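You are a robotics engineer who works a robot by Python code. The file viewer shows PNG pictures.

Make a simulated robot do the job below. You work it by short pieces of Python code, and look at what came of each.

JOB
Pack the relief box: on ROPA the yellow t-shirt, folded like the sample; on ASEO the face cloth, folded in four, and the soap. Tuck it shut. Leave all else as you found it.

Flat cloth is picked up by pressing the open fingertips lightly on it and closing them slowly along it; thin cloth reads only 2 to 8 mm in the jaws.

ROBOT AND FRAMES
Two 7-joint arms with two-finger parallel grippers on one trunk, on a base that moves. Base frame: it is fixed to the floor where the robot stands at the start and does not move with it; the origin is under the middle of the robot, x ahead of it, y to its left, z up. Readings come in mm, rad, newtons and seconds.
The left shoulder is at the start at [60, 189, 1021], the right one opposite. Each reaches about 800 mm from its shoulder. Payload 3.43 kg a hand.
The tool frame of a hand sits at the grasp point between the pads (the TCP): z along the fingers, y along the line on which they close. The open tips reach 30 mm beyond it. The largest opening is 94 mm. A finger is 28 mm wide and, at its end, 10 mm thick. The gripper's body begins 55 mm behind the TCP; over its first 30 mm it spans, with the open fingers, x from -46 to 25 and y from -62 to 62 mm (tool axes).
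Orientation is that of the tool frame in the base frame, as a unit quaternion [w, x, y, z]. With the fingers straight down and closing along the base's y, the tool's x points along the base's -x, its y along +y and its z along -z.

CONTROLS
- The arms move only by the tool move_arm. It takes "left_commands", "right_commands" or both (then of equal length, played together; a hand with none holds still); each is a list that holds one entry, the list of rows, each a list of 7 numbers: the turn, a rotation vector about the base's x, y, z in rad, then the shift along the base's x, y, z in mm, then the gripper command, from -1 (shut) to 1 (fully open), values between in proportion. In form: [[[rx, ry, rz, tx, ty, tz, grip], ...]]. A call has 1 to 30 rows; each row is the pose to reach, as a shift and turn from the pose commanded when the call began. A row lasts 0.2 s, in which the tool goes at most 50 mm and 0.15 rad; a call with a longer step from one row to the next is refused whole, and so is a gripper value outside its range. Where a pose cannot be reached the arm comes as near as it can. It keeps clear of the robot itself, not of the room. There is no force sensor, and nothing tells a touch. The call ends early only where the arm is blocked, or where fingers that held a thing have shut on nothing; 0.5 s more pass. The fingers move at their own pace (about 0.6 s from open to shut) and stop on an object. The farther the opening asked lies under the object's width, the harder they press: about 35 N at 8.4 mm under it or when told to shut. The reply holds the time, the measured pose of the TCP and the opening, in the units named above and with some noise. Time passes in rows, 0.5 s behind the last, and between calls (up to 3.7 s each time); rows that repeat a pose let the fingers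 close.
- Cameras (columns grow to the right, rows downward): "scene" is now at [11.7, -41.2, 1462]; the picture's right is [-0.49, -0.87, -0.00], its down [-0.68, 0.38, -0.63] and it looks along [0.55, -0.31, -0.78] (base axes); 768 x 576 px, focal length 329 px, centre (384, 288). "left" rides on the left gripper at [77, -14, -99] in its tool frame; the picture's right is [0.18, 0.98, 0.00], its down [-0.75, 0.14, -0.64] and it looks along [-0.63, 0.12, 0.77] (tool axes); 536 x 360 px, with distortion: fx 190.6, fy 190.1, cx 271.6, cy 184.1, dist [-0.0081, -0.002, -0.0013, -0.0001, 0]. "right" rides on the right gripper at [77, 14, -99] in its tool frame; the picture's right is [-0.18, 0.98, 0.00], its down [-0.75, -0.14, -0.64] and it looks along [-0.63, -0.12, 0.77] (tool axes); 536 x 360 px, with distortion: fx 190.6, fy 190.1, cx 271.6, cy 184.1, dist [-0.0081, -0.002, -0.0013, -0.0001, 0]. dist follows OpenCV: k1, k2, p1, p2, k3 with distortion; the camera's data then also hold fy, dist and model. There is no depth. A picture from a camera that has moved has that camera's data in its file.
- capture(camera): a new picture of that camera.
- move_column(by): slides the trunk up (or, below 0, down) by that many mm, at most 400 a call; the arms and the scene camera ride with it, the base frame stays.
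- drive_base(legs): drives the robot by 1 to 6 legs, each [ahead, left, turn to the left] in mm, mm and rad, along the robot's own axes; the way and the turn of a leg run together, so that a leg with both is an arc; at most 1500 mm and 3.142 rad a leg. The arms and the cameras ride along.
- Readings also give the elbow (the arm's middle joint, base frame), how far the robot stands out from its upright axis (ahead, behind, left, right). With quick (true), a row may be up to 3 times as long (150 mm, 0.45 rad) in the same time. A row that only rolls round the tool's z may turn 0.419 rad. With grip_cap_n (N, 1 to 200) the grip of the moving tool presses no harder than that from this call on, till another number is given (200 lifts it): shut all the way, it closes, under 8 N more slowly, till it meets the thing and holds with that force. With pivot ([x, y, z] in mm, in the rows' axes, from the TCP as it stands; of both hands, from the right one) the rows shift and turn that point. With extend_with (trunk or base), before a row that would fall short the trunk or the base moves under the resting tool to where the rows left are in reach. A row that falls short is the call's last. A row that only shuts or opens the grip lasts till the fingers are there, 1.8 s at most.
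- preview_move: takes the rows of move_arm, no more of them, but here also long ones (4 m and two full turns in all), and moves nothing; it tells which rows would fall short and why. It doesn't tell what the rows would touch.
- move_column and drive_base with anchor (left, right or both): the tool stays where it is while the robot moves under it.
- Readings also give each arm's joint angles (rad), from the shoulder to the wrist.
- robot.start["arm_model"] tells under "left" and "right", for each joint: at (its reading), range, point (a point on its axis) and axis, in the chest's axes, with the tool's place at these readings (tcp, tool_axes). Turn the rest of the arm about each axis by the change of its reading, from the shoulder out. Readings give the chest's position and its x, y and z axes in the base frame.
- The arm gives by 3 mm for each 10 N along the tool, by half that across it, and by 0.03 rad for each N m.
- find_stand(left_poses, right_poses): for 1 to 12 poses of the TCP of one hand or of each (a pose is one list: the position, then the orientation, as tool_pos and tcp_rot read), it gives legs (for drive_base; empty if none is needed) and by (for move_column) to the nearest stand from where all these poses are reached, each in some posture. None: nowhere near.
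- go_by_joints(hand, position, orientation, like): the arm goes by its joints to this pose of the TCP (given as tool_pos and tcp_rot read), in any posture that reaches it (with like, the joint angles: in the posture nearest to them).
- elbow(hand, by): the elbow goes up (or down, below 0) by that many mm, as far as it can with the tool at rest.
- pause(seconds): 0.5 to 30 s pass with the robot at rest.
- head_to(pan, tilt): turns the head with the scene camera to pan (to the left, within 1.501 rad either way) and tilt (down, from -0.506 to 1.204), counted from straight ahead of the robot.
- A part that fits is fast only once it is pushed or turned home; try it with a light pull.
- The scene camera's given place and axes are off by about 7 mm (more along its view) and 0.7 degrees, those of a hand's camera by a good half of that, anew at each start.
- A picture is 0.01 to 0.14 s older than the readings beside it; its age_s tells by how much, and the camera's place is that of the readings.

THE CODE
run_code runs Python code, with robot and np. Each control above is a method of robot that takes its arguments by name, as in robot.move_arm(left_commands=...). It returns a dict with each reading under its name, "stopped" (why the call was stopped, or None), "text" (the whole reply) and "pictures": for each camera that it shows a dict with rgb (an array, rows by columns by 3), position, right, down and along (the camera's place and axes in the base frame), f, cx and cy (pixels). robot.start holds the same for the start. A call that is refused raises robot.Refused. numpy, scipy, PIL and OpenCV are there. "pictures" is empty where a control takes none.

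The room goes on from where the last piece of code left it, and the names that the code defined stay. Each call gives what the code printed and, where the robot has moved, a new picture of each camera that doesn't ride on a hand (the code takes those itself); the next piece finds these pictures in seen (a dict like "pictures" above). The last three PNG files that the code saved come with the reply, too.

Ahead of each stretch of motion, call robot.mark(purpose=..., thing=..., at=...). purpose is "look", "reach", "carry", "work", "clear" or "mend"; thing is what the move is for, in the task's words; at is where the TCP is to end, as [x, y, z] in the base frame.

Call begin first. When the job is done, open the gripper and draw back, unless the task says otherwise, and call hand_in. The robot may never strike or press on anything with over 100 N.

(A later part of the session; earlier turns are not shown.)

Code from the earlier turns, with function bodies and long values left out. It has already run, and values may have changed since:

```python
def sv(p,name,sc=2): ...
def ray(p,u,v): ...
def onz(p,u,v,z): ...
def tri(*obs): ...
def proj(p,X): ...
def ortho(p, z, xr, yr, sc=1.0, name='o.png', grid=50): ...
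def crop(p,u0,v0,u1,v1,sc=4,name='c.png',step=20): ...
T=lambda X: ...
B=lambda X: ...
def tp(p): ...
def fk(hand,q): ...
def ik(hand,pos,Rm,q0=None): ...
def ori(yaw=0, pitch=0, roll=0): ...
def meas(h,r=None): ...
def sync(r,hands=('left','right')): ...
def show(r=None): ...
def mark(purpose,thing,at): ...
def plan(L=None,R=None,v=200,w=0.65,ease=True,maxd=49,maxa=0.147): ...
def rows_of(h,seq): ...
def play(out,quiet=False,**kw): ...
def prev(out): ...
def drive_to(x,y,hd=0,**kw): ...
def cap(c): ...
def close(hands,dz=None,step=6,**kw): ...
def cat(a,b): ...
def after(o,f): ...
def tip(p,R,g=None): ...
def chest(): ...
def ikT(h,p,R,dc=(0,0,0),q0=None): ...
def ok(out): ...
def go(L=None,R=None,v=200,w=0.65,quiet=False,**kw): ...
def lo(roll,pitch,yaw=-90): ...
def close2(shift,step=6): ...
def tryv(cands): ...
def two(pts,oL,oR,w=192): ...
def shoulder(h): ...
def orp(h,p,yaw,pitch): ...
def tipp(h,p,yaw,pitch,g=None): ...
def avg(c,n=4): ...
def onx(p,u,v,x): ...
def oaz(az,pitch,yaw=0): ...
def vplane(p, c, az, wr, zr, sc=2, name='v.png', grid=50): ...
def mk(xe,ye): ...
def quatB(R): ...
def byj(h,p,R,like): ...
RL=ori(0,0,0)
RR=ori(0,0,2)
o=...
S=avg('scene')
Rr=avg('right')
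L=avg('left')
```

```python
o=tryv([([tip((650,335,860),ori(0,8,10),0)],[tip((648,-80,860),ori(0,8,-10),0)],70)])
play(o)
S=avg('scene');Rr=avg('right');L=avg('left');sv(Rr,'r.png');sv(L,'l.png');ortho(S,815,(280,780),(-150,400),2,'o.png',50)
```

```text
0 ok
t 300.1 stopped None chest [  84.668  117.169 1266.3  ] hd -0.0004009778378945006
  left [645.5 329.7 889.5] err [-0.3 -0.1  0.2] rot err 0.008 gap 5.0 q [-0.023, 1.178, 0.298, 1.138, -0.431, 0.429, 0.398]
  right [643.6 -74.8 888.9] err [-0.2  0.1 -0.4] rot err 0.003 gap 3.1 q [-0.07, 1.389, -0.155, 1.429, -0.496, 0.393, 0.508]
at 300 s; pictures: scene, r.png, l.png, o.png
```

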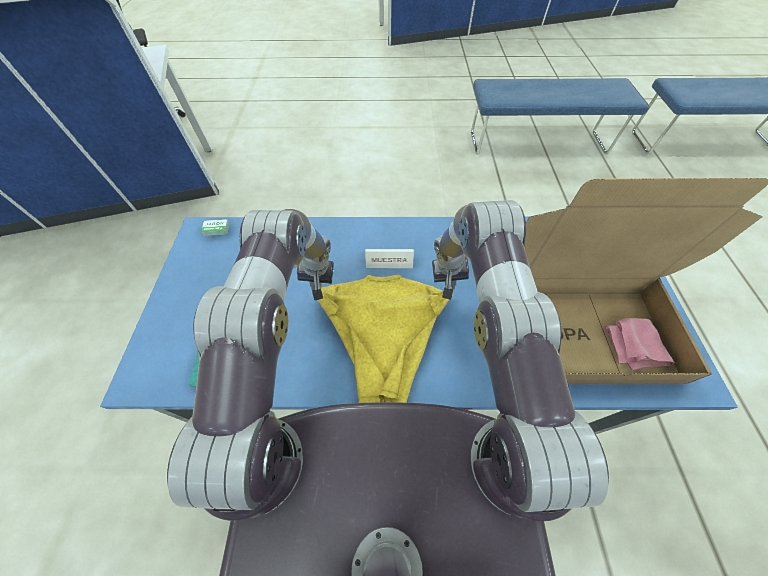

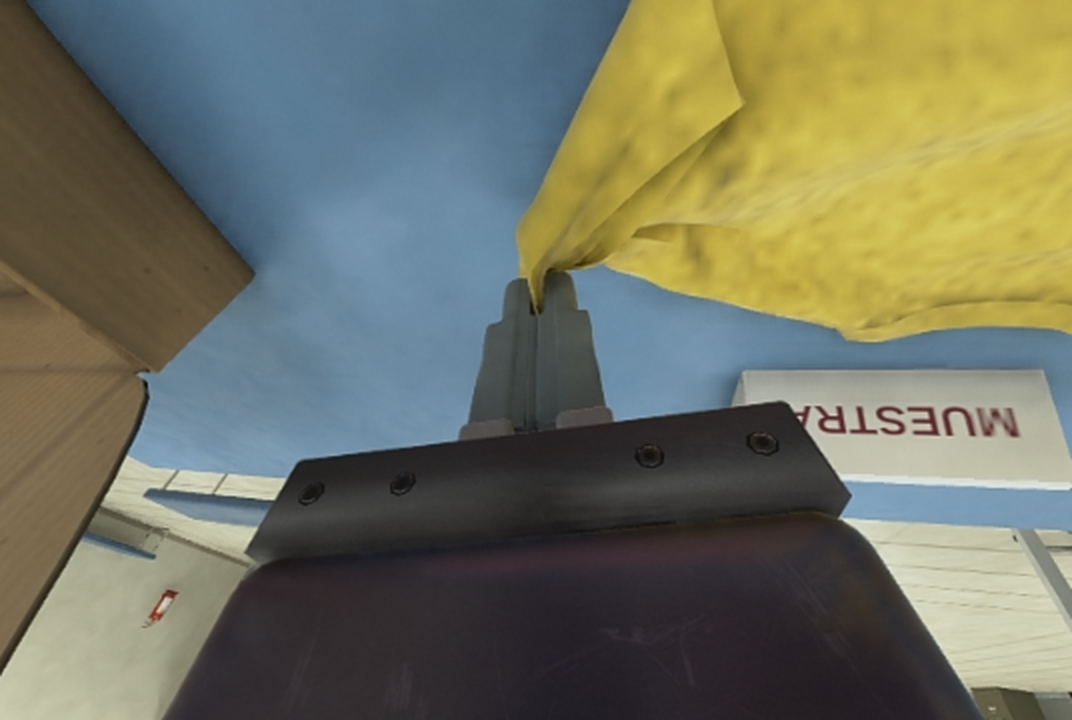

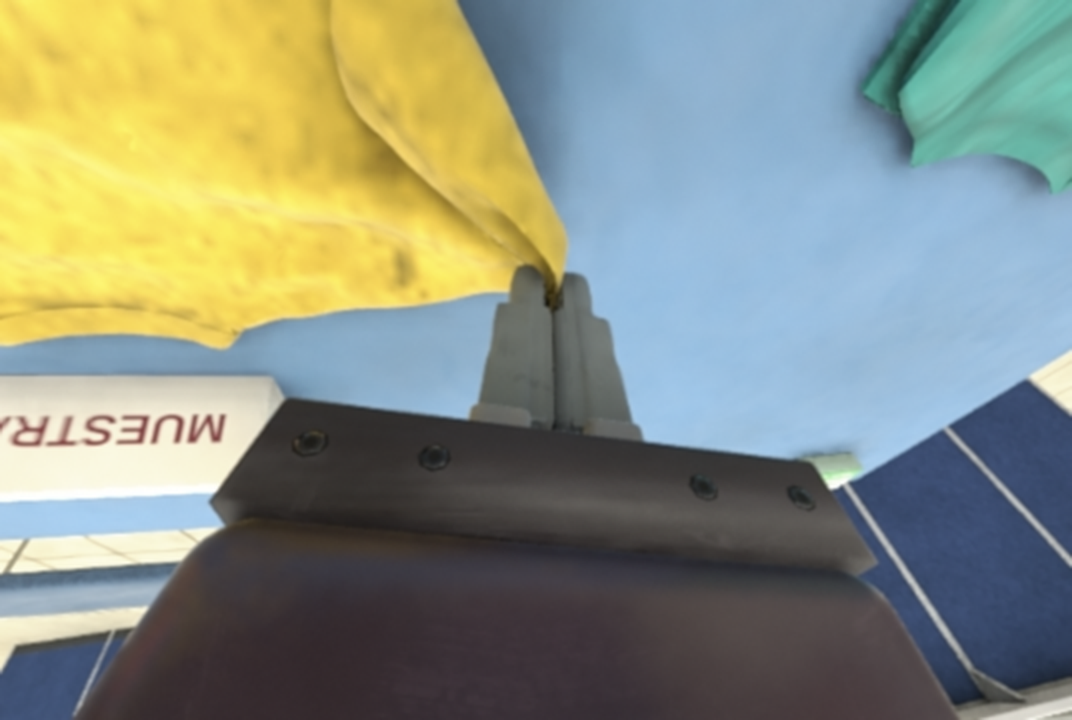

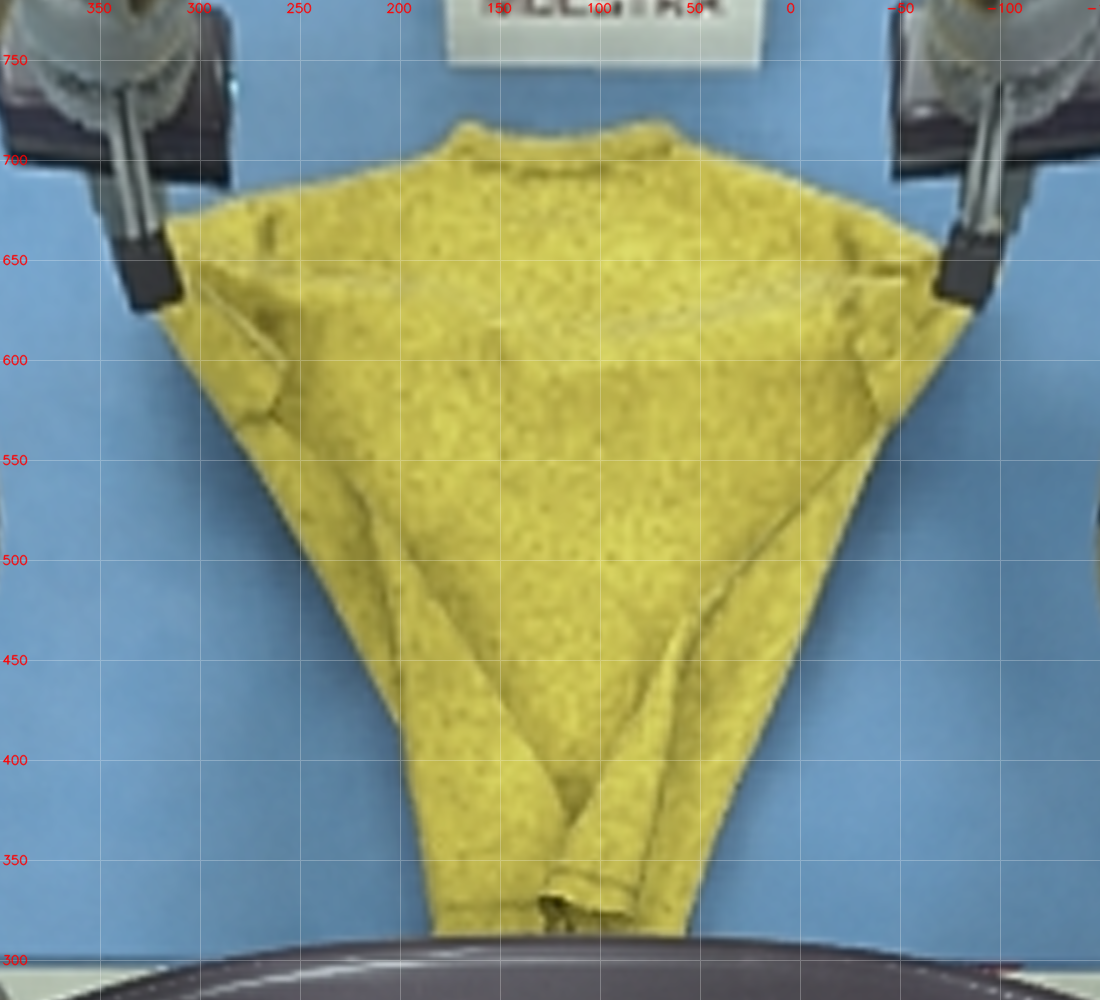

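```python
RL=ori(0,8,20);RR=ori(0,8,-20)
Lk=[tip((668,336,838),ori(0,8,16),0),tip((668,337,816),RL,0),tip((668,338,816),RL,16),tip((664,375,820),RL,20),tip((650,385,880),ori(0,6,10),40)]
Rk=[tip((666,-82,838),ori(0,8,-16),0),tip((666,-84,815),RR,0),tip((666,-85,815),RR,16),tip((662,-118,819),RR,20),tip((648,-125,880),ori(0,6,-10),40)]
o=tryv([(Lk,Rk,[70,60,4,70,130])])
mark('work','yellow t-shirt',(664,327,845))
play(o)
S=avg('scene');ortho(S,806,(280,780),(-150,400),2,'o.png',50)
```

```text
0 ok
t 302.9 stopped None chest [  84.591  117.288 1266.3  ] hd -0.0004009778378945006
  left [646.5 379.7 909.4] err [-0.4 -0.1  0. ] rot err 0.004 gap 40.3 q [0.08, 1.152, 0.267, 1.152, -0.372, 0.478, 0.234]
  right [ 644.4 -120.3  909.4] err [-0.5 -0.4  0. ] rot err 0.003 gap 39.6 q [0.026, 1.335, -0.141, 1.429, -0.41, 0.436, 0.33]
at 303 s; pictures: scene, o.png
```

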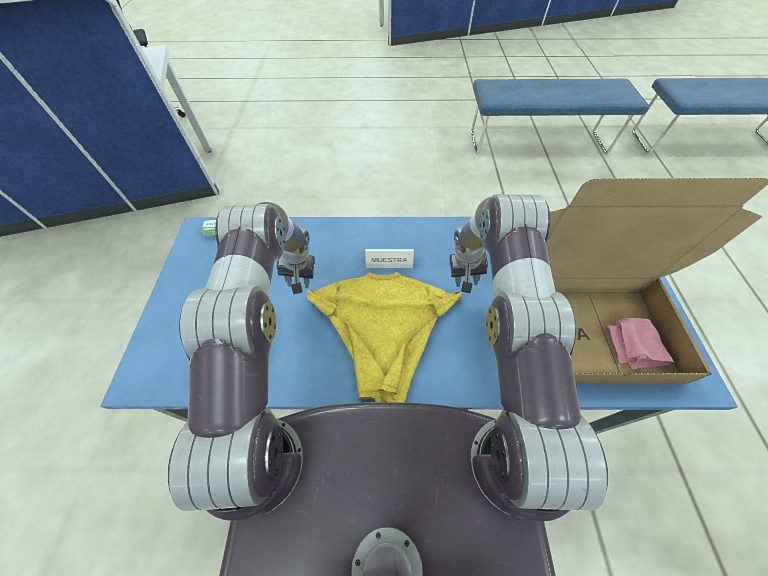

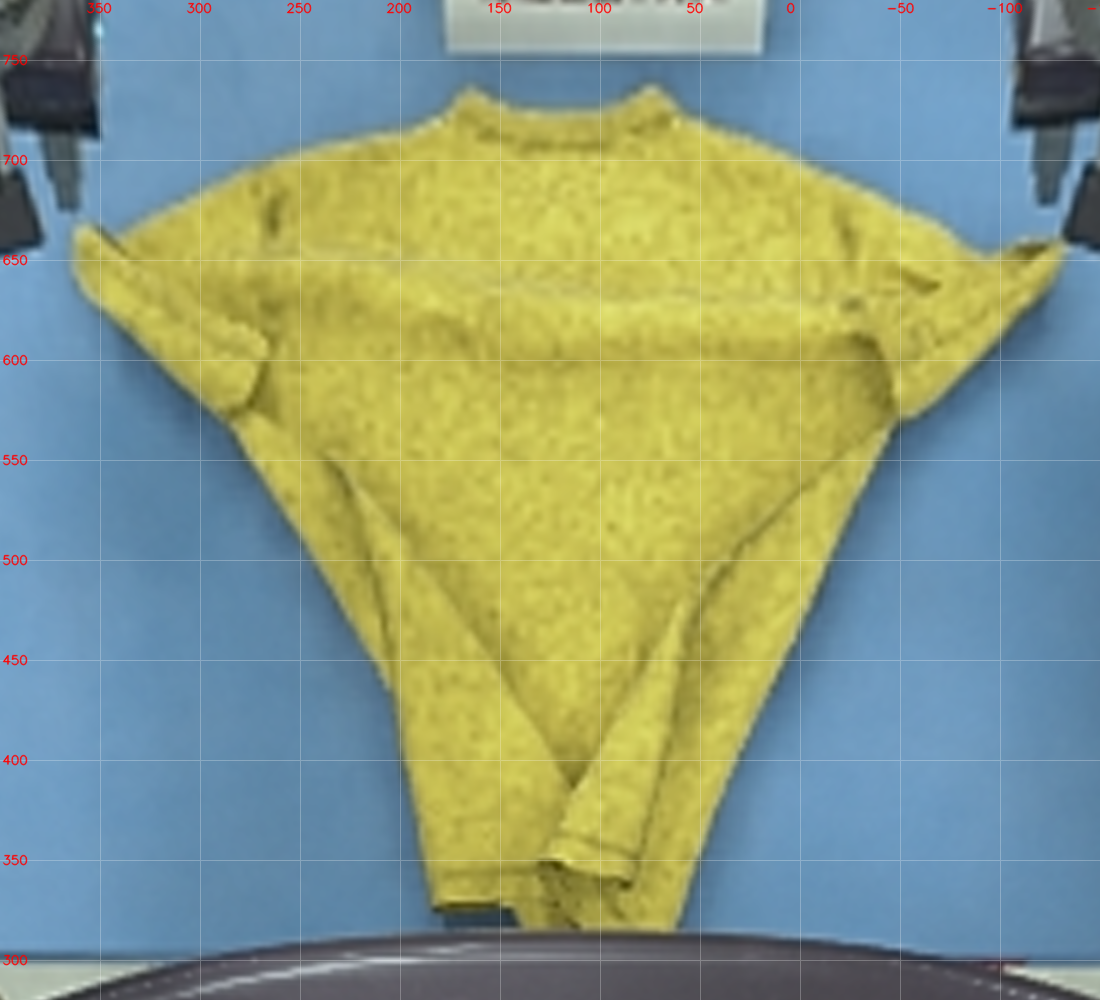

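```python
mark('reach','yellow t-shirt hem corners',(345,215,930))
r=drive_to(34,117)
o=tryv([([((450,290,950),ori(0,0,0),45),((350,205,930),ori(0,0,-8),45)],[((450,-30,950),ori(0,0,0),45),((355,45,930),ori(0,0,8),45)],200)])
play(o)
S=avg('scene');Rr=avg('right');L=avg('left');crop(Rr,150,0,450,220,4,'r.png',20);crop(L,100,0,400,220,4,'l.png',20);ortho(S,806,(250,780),(-150,400),2,'o.png',50)
```

```text
t 304.4 stopped None chest [  35.418  116.123 1266.3  ] hd 0.0005990221621055003
  left [597.9 378.7 910. ] err [0. 0. 0.] rot err 0.000 gap 40.3 q [0.08, 1.155, 0.265, 1.148, -0.37, 0.482, 0.234]
  right [ 596.4 -121.3  909.9] err [0. 0. 0.] rot err 0.000 gap 39.6 q [0.026, 1.339, -0.143, 1.422, -0.407, 0.442, 0.325]
0 ok
t 306.6 stopped None chest [  35.83   116.136 1266.5  ] hd 0.0005990221621055003
  left [351.4 204.8 929.7] err [ 1.4 -0.2 -0.3] rot err 0.005 gap 43.2 q [-0.274, 0.204, 1.307, 1.489, 0.902, 0.164, -0.616]
  right [356.4  45.  929.1] err [ 1.4 -0.  -0.9] rot err 0.004 gap 45.6 q [-0.333, 0.323, 1.148, 1.559, 1.093, 0.145, -0.754]
at 307 s; pictures: scene, r.png, l.png, o.png
```

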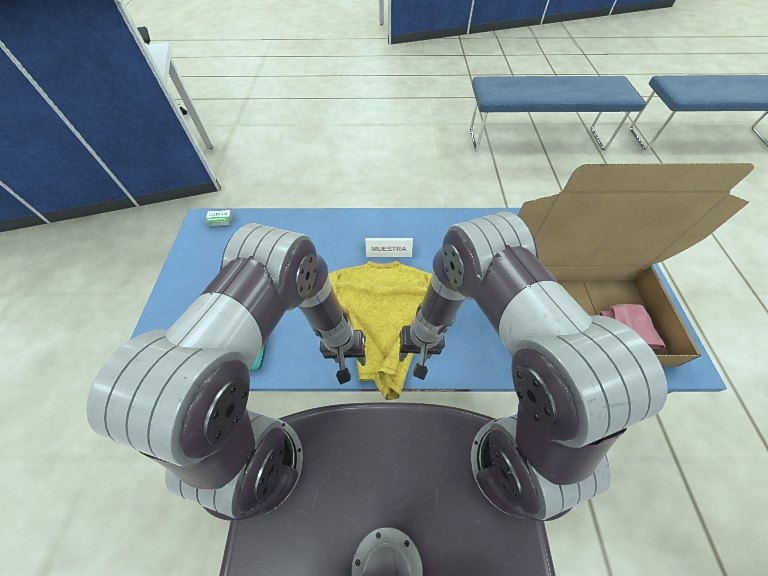

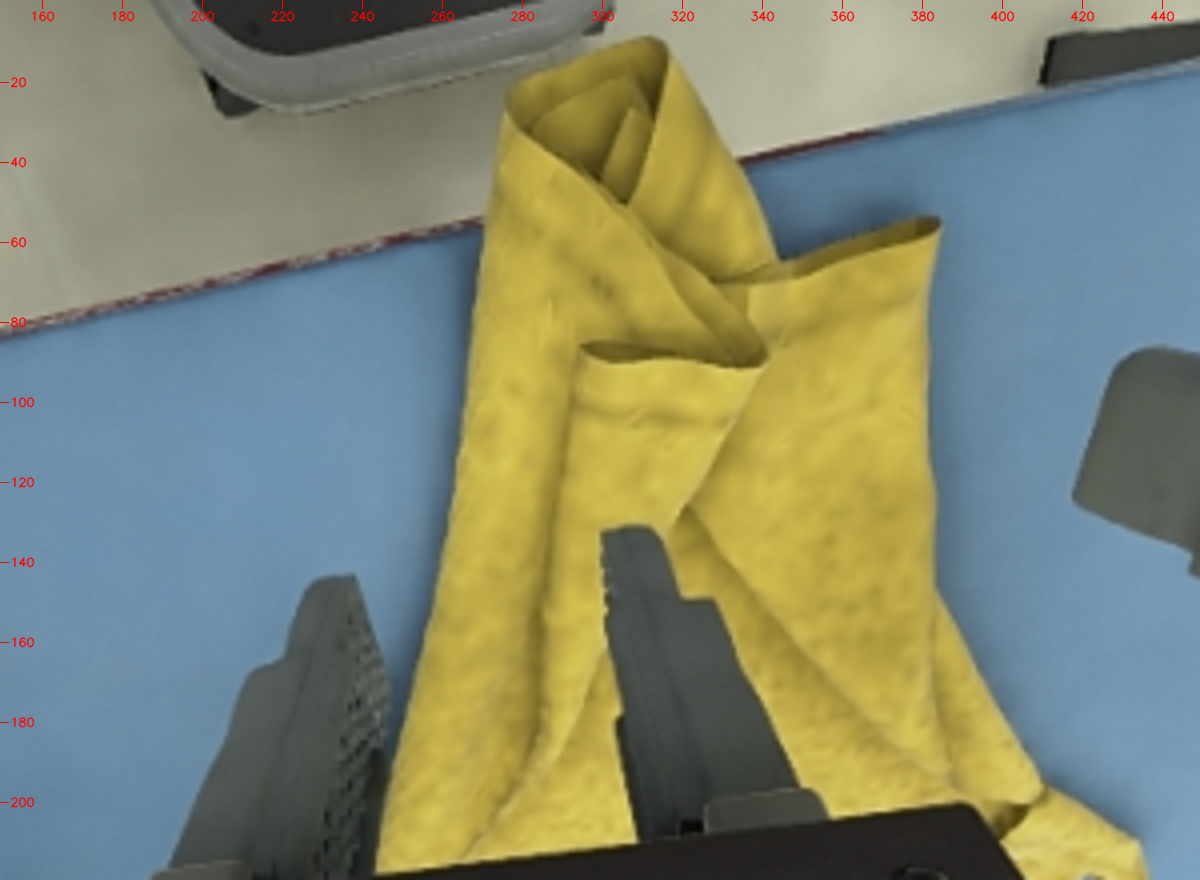

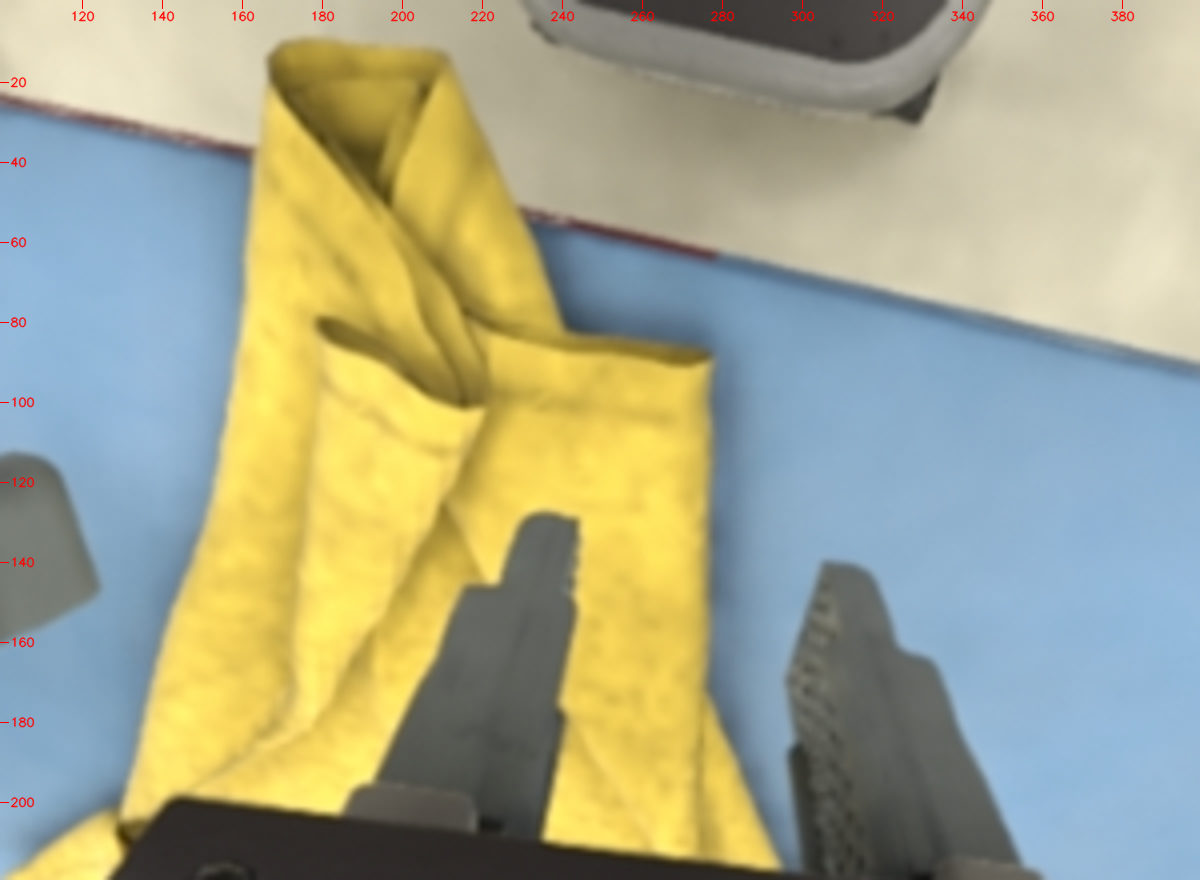

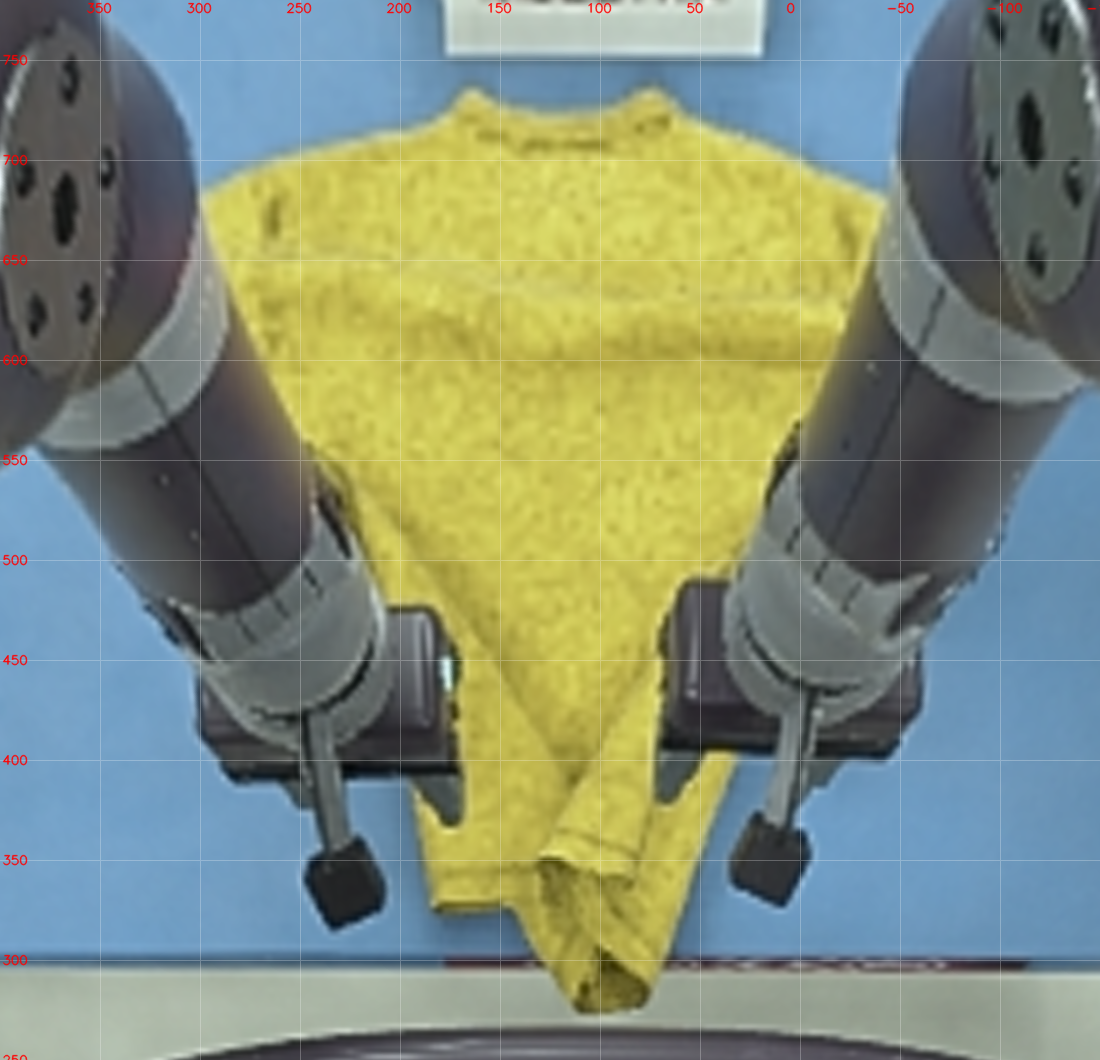

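```python
for k,(r,l) in {'Lcorner':((384,55),(277,88)),'Rcorner':((294,86),(179,79)),'Rfold':((340.5,88),(220,101)),'hem mid a':((276,24),(166.5,14)),'hem mid b':((315,10),(211,13)),'cross':((322,126),(210,126)),'Lfold':((327,69),(216,77))}.items():
    p,e=tri((Rr,*r),(L,*l));print(k,np.round(p),np.round(e,1))
for z in (810,820,830): print(z,np.round(onz(L,277,88,z)),np.round(onz(Rr,294,86,z)),np.round(onz(Rr,340.5,88,z)),np.round(onz(Rr,267,95,z)))
print(np.round(onz(L,300,67.5,800)),np.round(onz(Rr,240,61,800)))
```

```text
Lcorner [328. 190. 804.] [1.1 1.1]
Rcorner [336.  87. 819.] [3.2 3.2]
Rfold [346. 134. 826.] [3. 3.]
hem mid a [284.  78. 813.] [3.3 3.3]
hem mid b [278. 116. 804.] [1. 1.]
cross [386. 118. 813.] [0.5 0.5]
Lfold [328. 125. 812.] [2.4 2.4]
810 [327. 190. 810.] [335.  89. 810.] [348. 140. 810.] [337.  59. 810.]
820 [325. 191. 820.] [332.  87. 820.] [345. 136. 820.] [335.  58. 820.]
830 [323. 192. 830.] [330.  85. 830.] [342. 132. 830.] [332.  57. 830.]
[306. 209. 800.] [302.  39. 800.]
at 307 s; pictures: none, as the robot has not moved
```

```python
RL=ori(0,0,-5)
o=plan([tip((343,171,830),RL,39),tip((343,171,804.5),RL,39)],None,[130,60])
o=after(o,lambda:close2({'left':(0,0,0)}))
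ok(o);mark('reach','yellow t-shirt hem corner',(343,174,835));play(o)
L=avg('left');crop(L,150,0,400,220,4,'l.png',20)
```

```text
t 315.7 stopped None chest [  34.899  115.622 1266.2  ] hd 0.0005990221621055003
  left [343.7 173.2 835.4] err [ 0.7 -0.4  1. ] rot err 0.009 gap 6.2 q [-0.424, 0.538, 1.457, 1.051, 1.004, 0.096, -0.578]
  right [355.3  44.7 929.6] err [ 0.3 -0.3 -0.4] rot err 0.004 gap 45.6 q [-0.332, 0.325, 1.148, 1.559, 1.091, 0.147, -0.756]
at 316 s; pictures: scene, l.png
```

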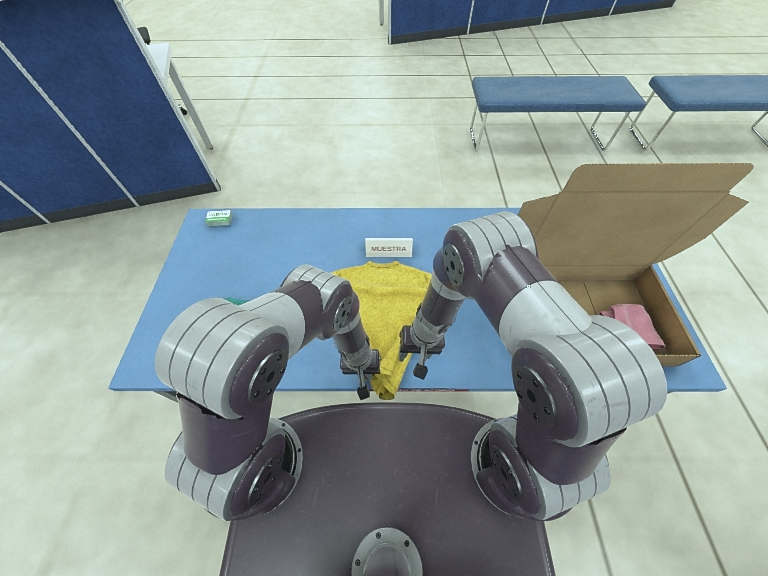

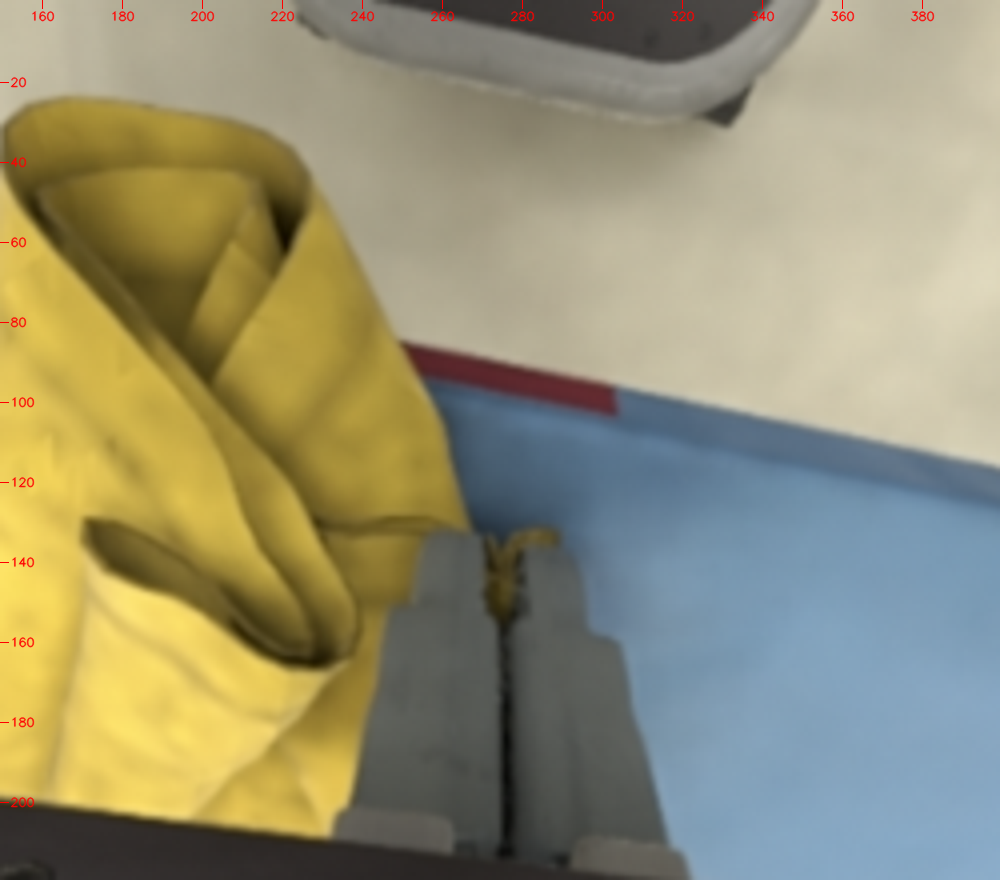

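```python
o=tryv([([tip((340,185,830),ori(0,0,-4),0),tip((325,235,835),ori(0,0,-3),0)],[tip((355,55,890),ori(0,0,8),40),tip((352,80,865),ori(0,0,8),37)],80)])
mark('work','yellow t-shirt hem corner',(325,237,865));play(o)
Rr=avg('right');crop(Rr,150,0,450,220,4,'r.png',20);L=avg('left');crop(L,50,0,350,220,4,'l.png',20)
```

```text
0 ok
t 317.4 stopped None chest [  35.167  116.382 1266.3  ] hd 0.0005990221621055003
  left [325.6 237.  864.3] err [ 0.6  0.4 -0.7] rot err 0.006 gap 3.6 q [-0.239, 0.304, 1.567, 1.216, 0.899, 0.07, -0.66]
  right [352.8  76.1 893.6] err [ 0.8  0.3 -1.1] rot err 0.009 gap 37.7 q [-0.44, 0.438, 1.216, 1.381, 1.162, 0.134, -0.719]
at 318 s; pictures: scene, r.png, l.png
```

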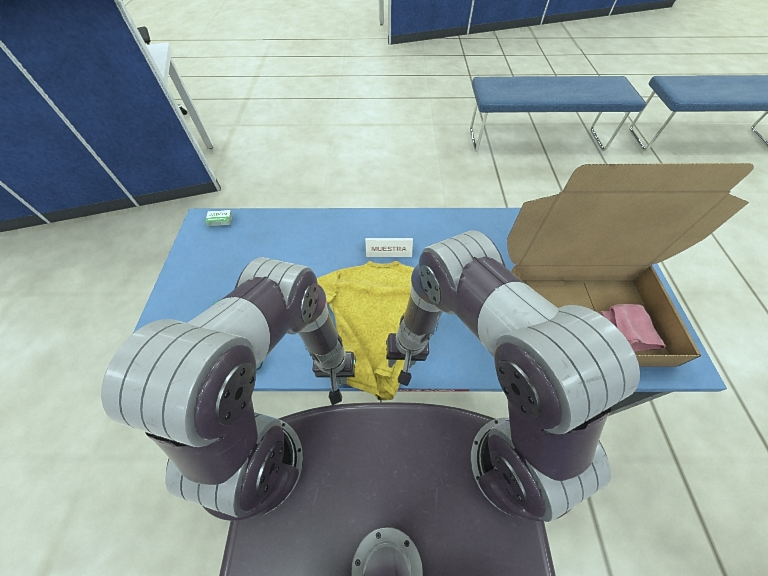

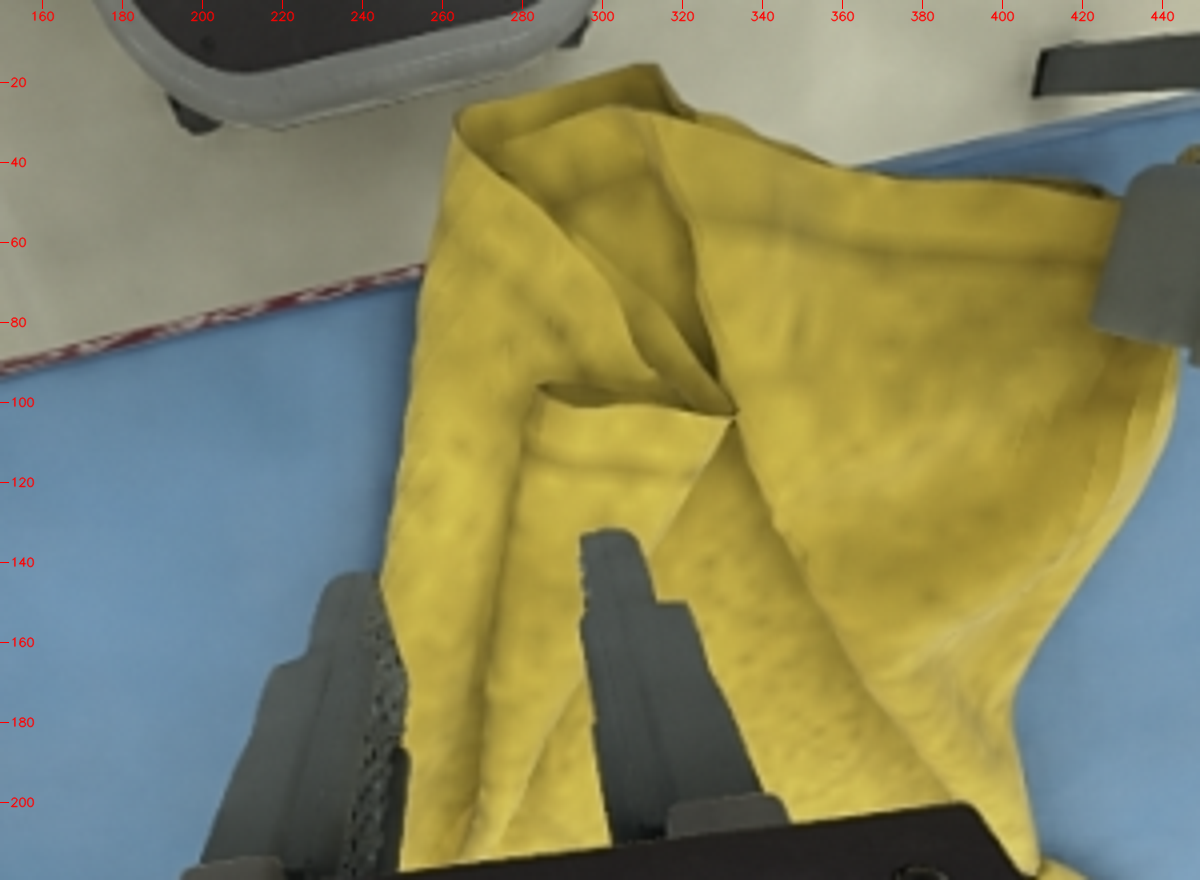

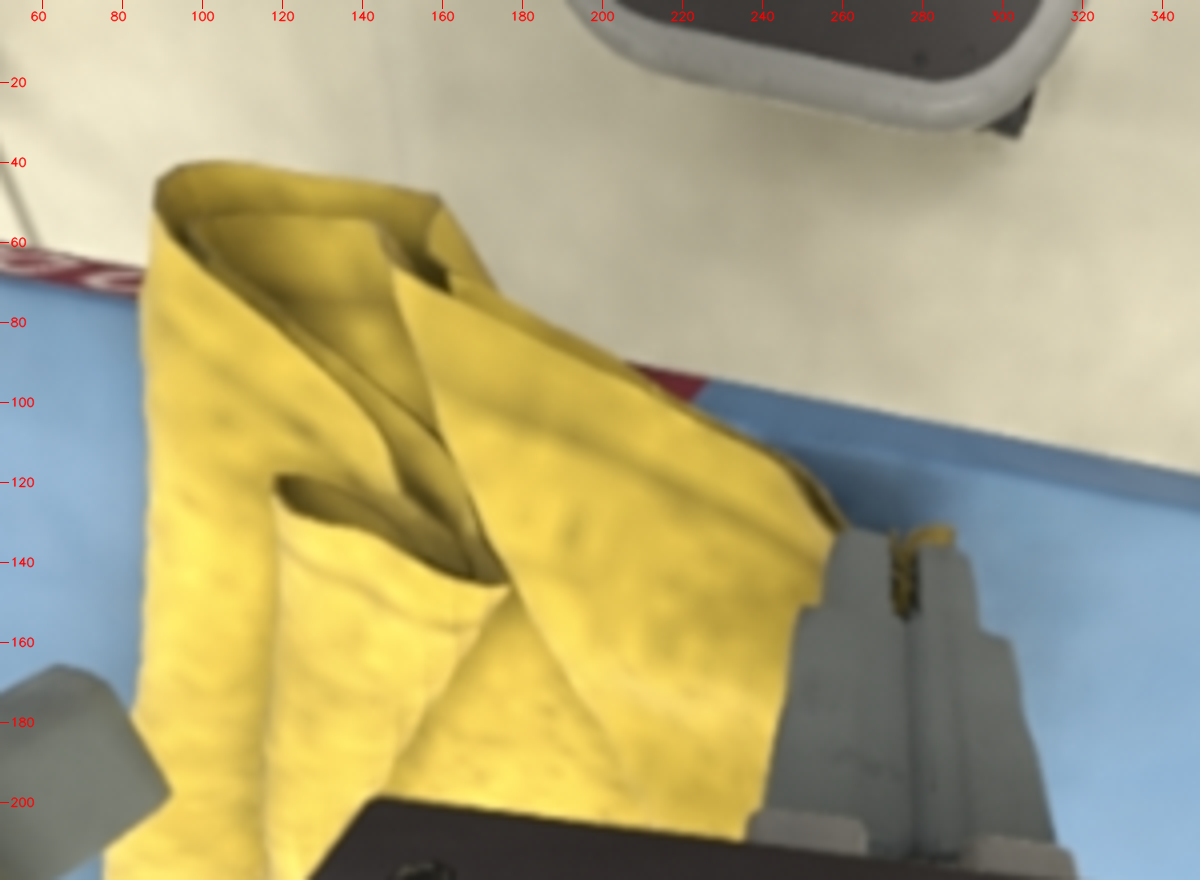

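```python
c,_=tri((Rr,284,96),(L,118,120));f,_=tri((Rr,333,103),(L,177,146));print(np.round(c),np.round(f))
c=onz(Rr,284,96,819);print(np.round(c),np.round(onz(Rr,333,103,822)),np.round(onz(Rr,277,130,815)))
RR=ori(0,0,8);P=np.array([c[0]+16,c[1]+14,814.5])
o=plan(None,[tip(P+[0,0,22],RR,37),tip(P,RR,37)],[90,50])
o=after(o,lambda:close2({'right':(0,0,0)}))
ok(o);mark('reach','yellow t-shirt hem corner',P+[0,-4,30]);play(o)
Rr=avg('right');crop(Rr,150,0,450,220,4,'r.png',20);L=avg('left');crop(L,50,0,350,220,4,'l.png',20)
```

```text
[331. 103. 814.] [348. 150. 812.]
[326. 101. 819.] [341. 144. 822.] [357.  90. 815.]
t 322.3 stopped None chest [  34.972  116.425 1266.3  ] hd 0.0005990221621055003
  left [325.5 236.9 864.5] err [ 0.5  0.3 -0.5] rot err 0.007 gap 3.6 q [-0.239, 0.304, 1.567, 1.216, 0.899, 0.07, -0.66]
  right [342.  111.  844.3] err [0.1 0.  0.1] rot err 0.003 gap 2.4 q [-0.564, 0.597, 1.309, 1.122, 1.246, 0.12, -0.679]
at 322 s; pictures: scene, r.png, l.png
```

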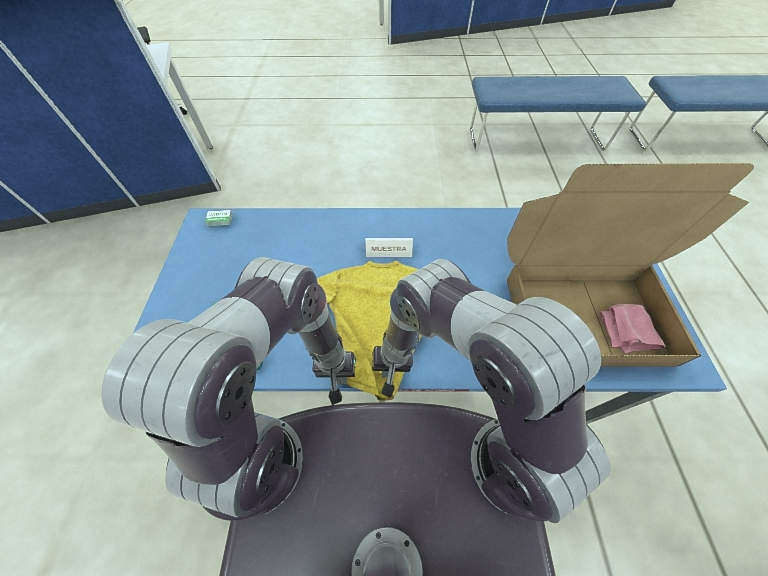

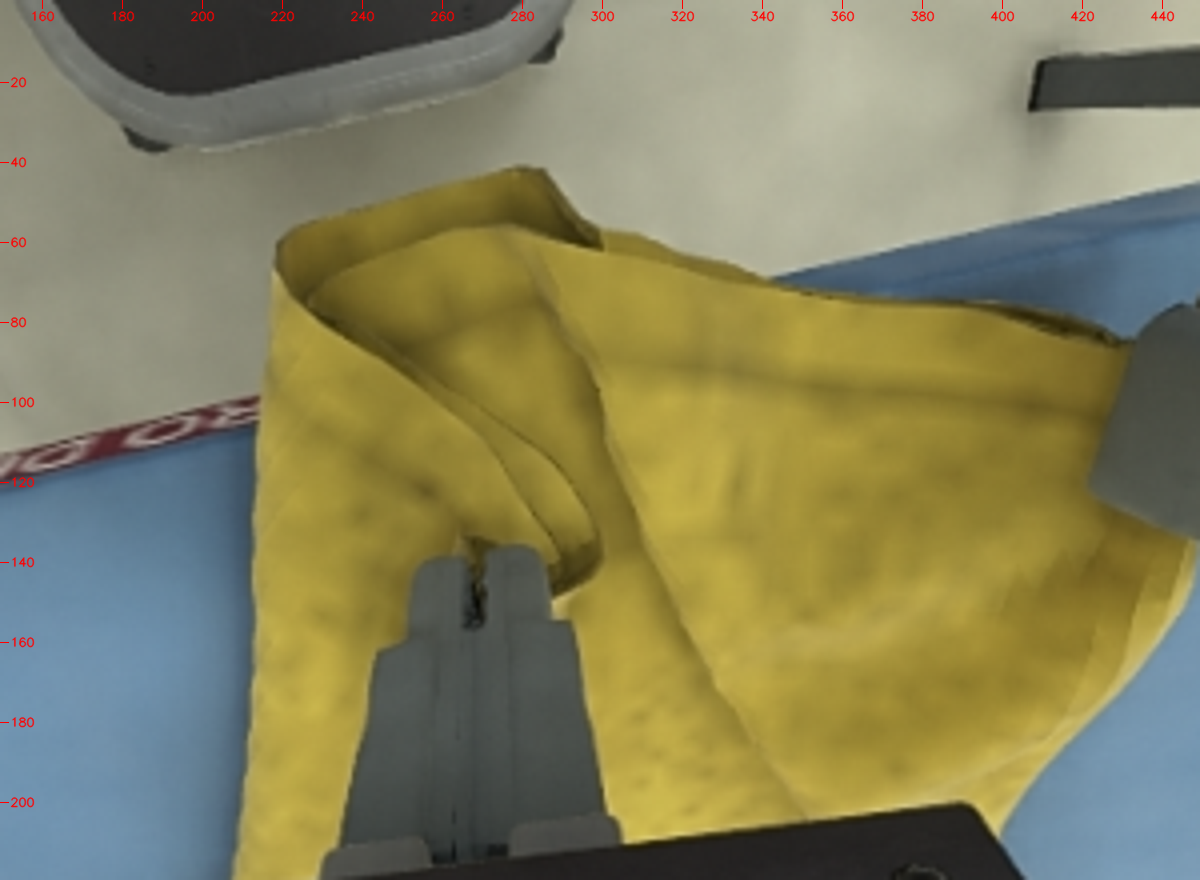

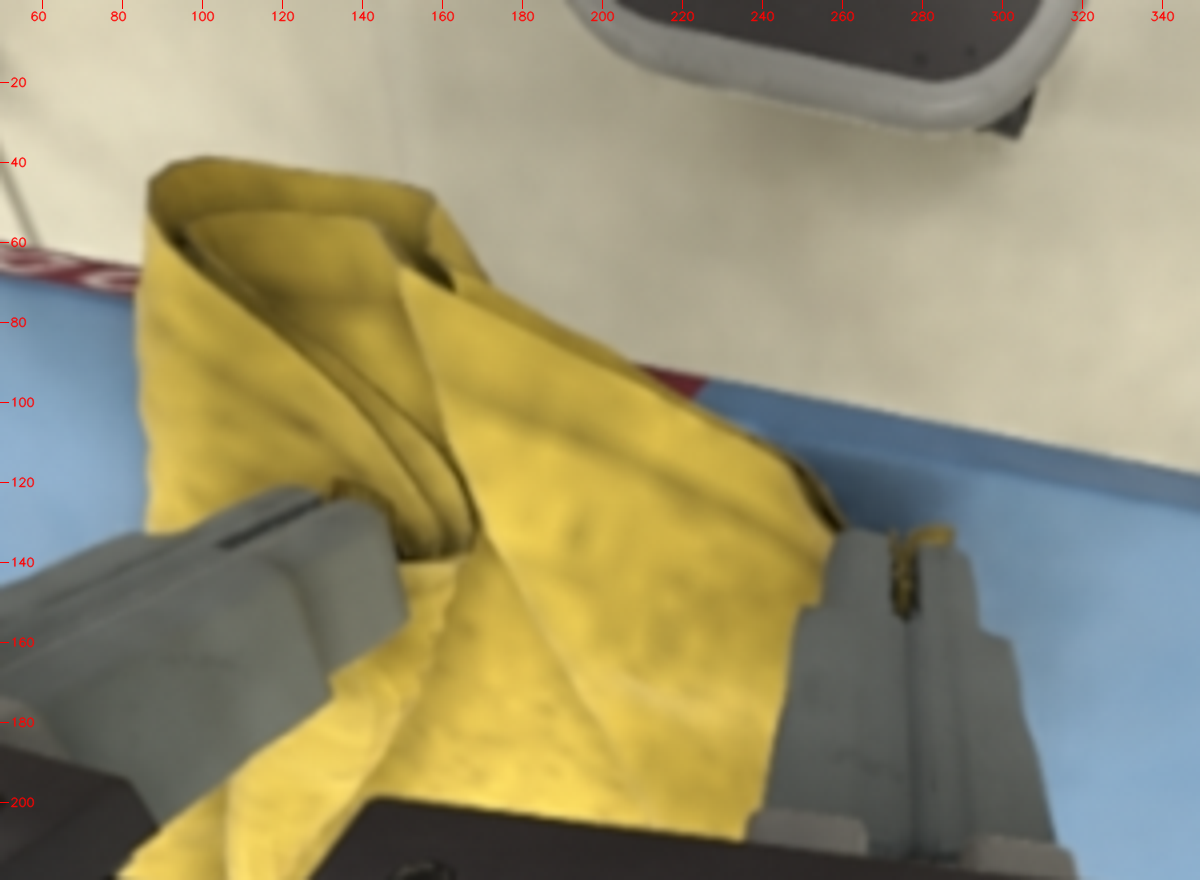

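```python
o=tryv([([tip((318,238,845),ori(0,0,-3),0),tip((305,243,850),ori(0,0,-3),0),tip((298,246,845),ori(0,0,0),0)],[tip((336,105,845),ori(0,0,7),0),tip((312,55,855),ori(0,0,4),0),tip((296,2,845),ori(0,0,0),0)],80),
([tip((318,238,845),ori(0,-3,-3),0),tip((305,243,850),ori(0,-6,-3),0),tip((298,246,845),ori(0,-8,0),0)],[tip((336,105,845),ori(0,-3,7),0),tip((312,55,855),ori(0,-6,4),0),tip((296,2,845),ori(0,-8,0),0)],80)])
mark('work','yellow t-shirt hem corners',(296,2,875));play(o)
S=avg('scene');Rr=avg('right');L=avg('left');sv(Rr,'r.png');sv(L,'l.png');ortho(S,806,(250,780),(-150,400),2,'o.png',50)
```

```text
0 ok
t 324.6 stopped None chest [  34.615  116.196 1266.3  ] hd 0.0005990221621055003
  left [298.8 245.9 874.7] err [ 0.8 -0.1 -0.3] rot err 0.003 gap 3.6 q [-0.283, 0.201, 1.609, 1.332, 0.92, -0.005, -0.637]
  right [296.    2.1 875.5] err [0.  0.1 0.5] rot err 0.003 gap 2.4 q [-0.354, 0.211, 1.592, 1.335, 1.119, 0.002, -0.768]
at 325 s; pictures: scene, r.png, l.png, o.png
```

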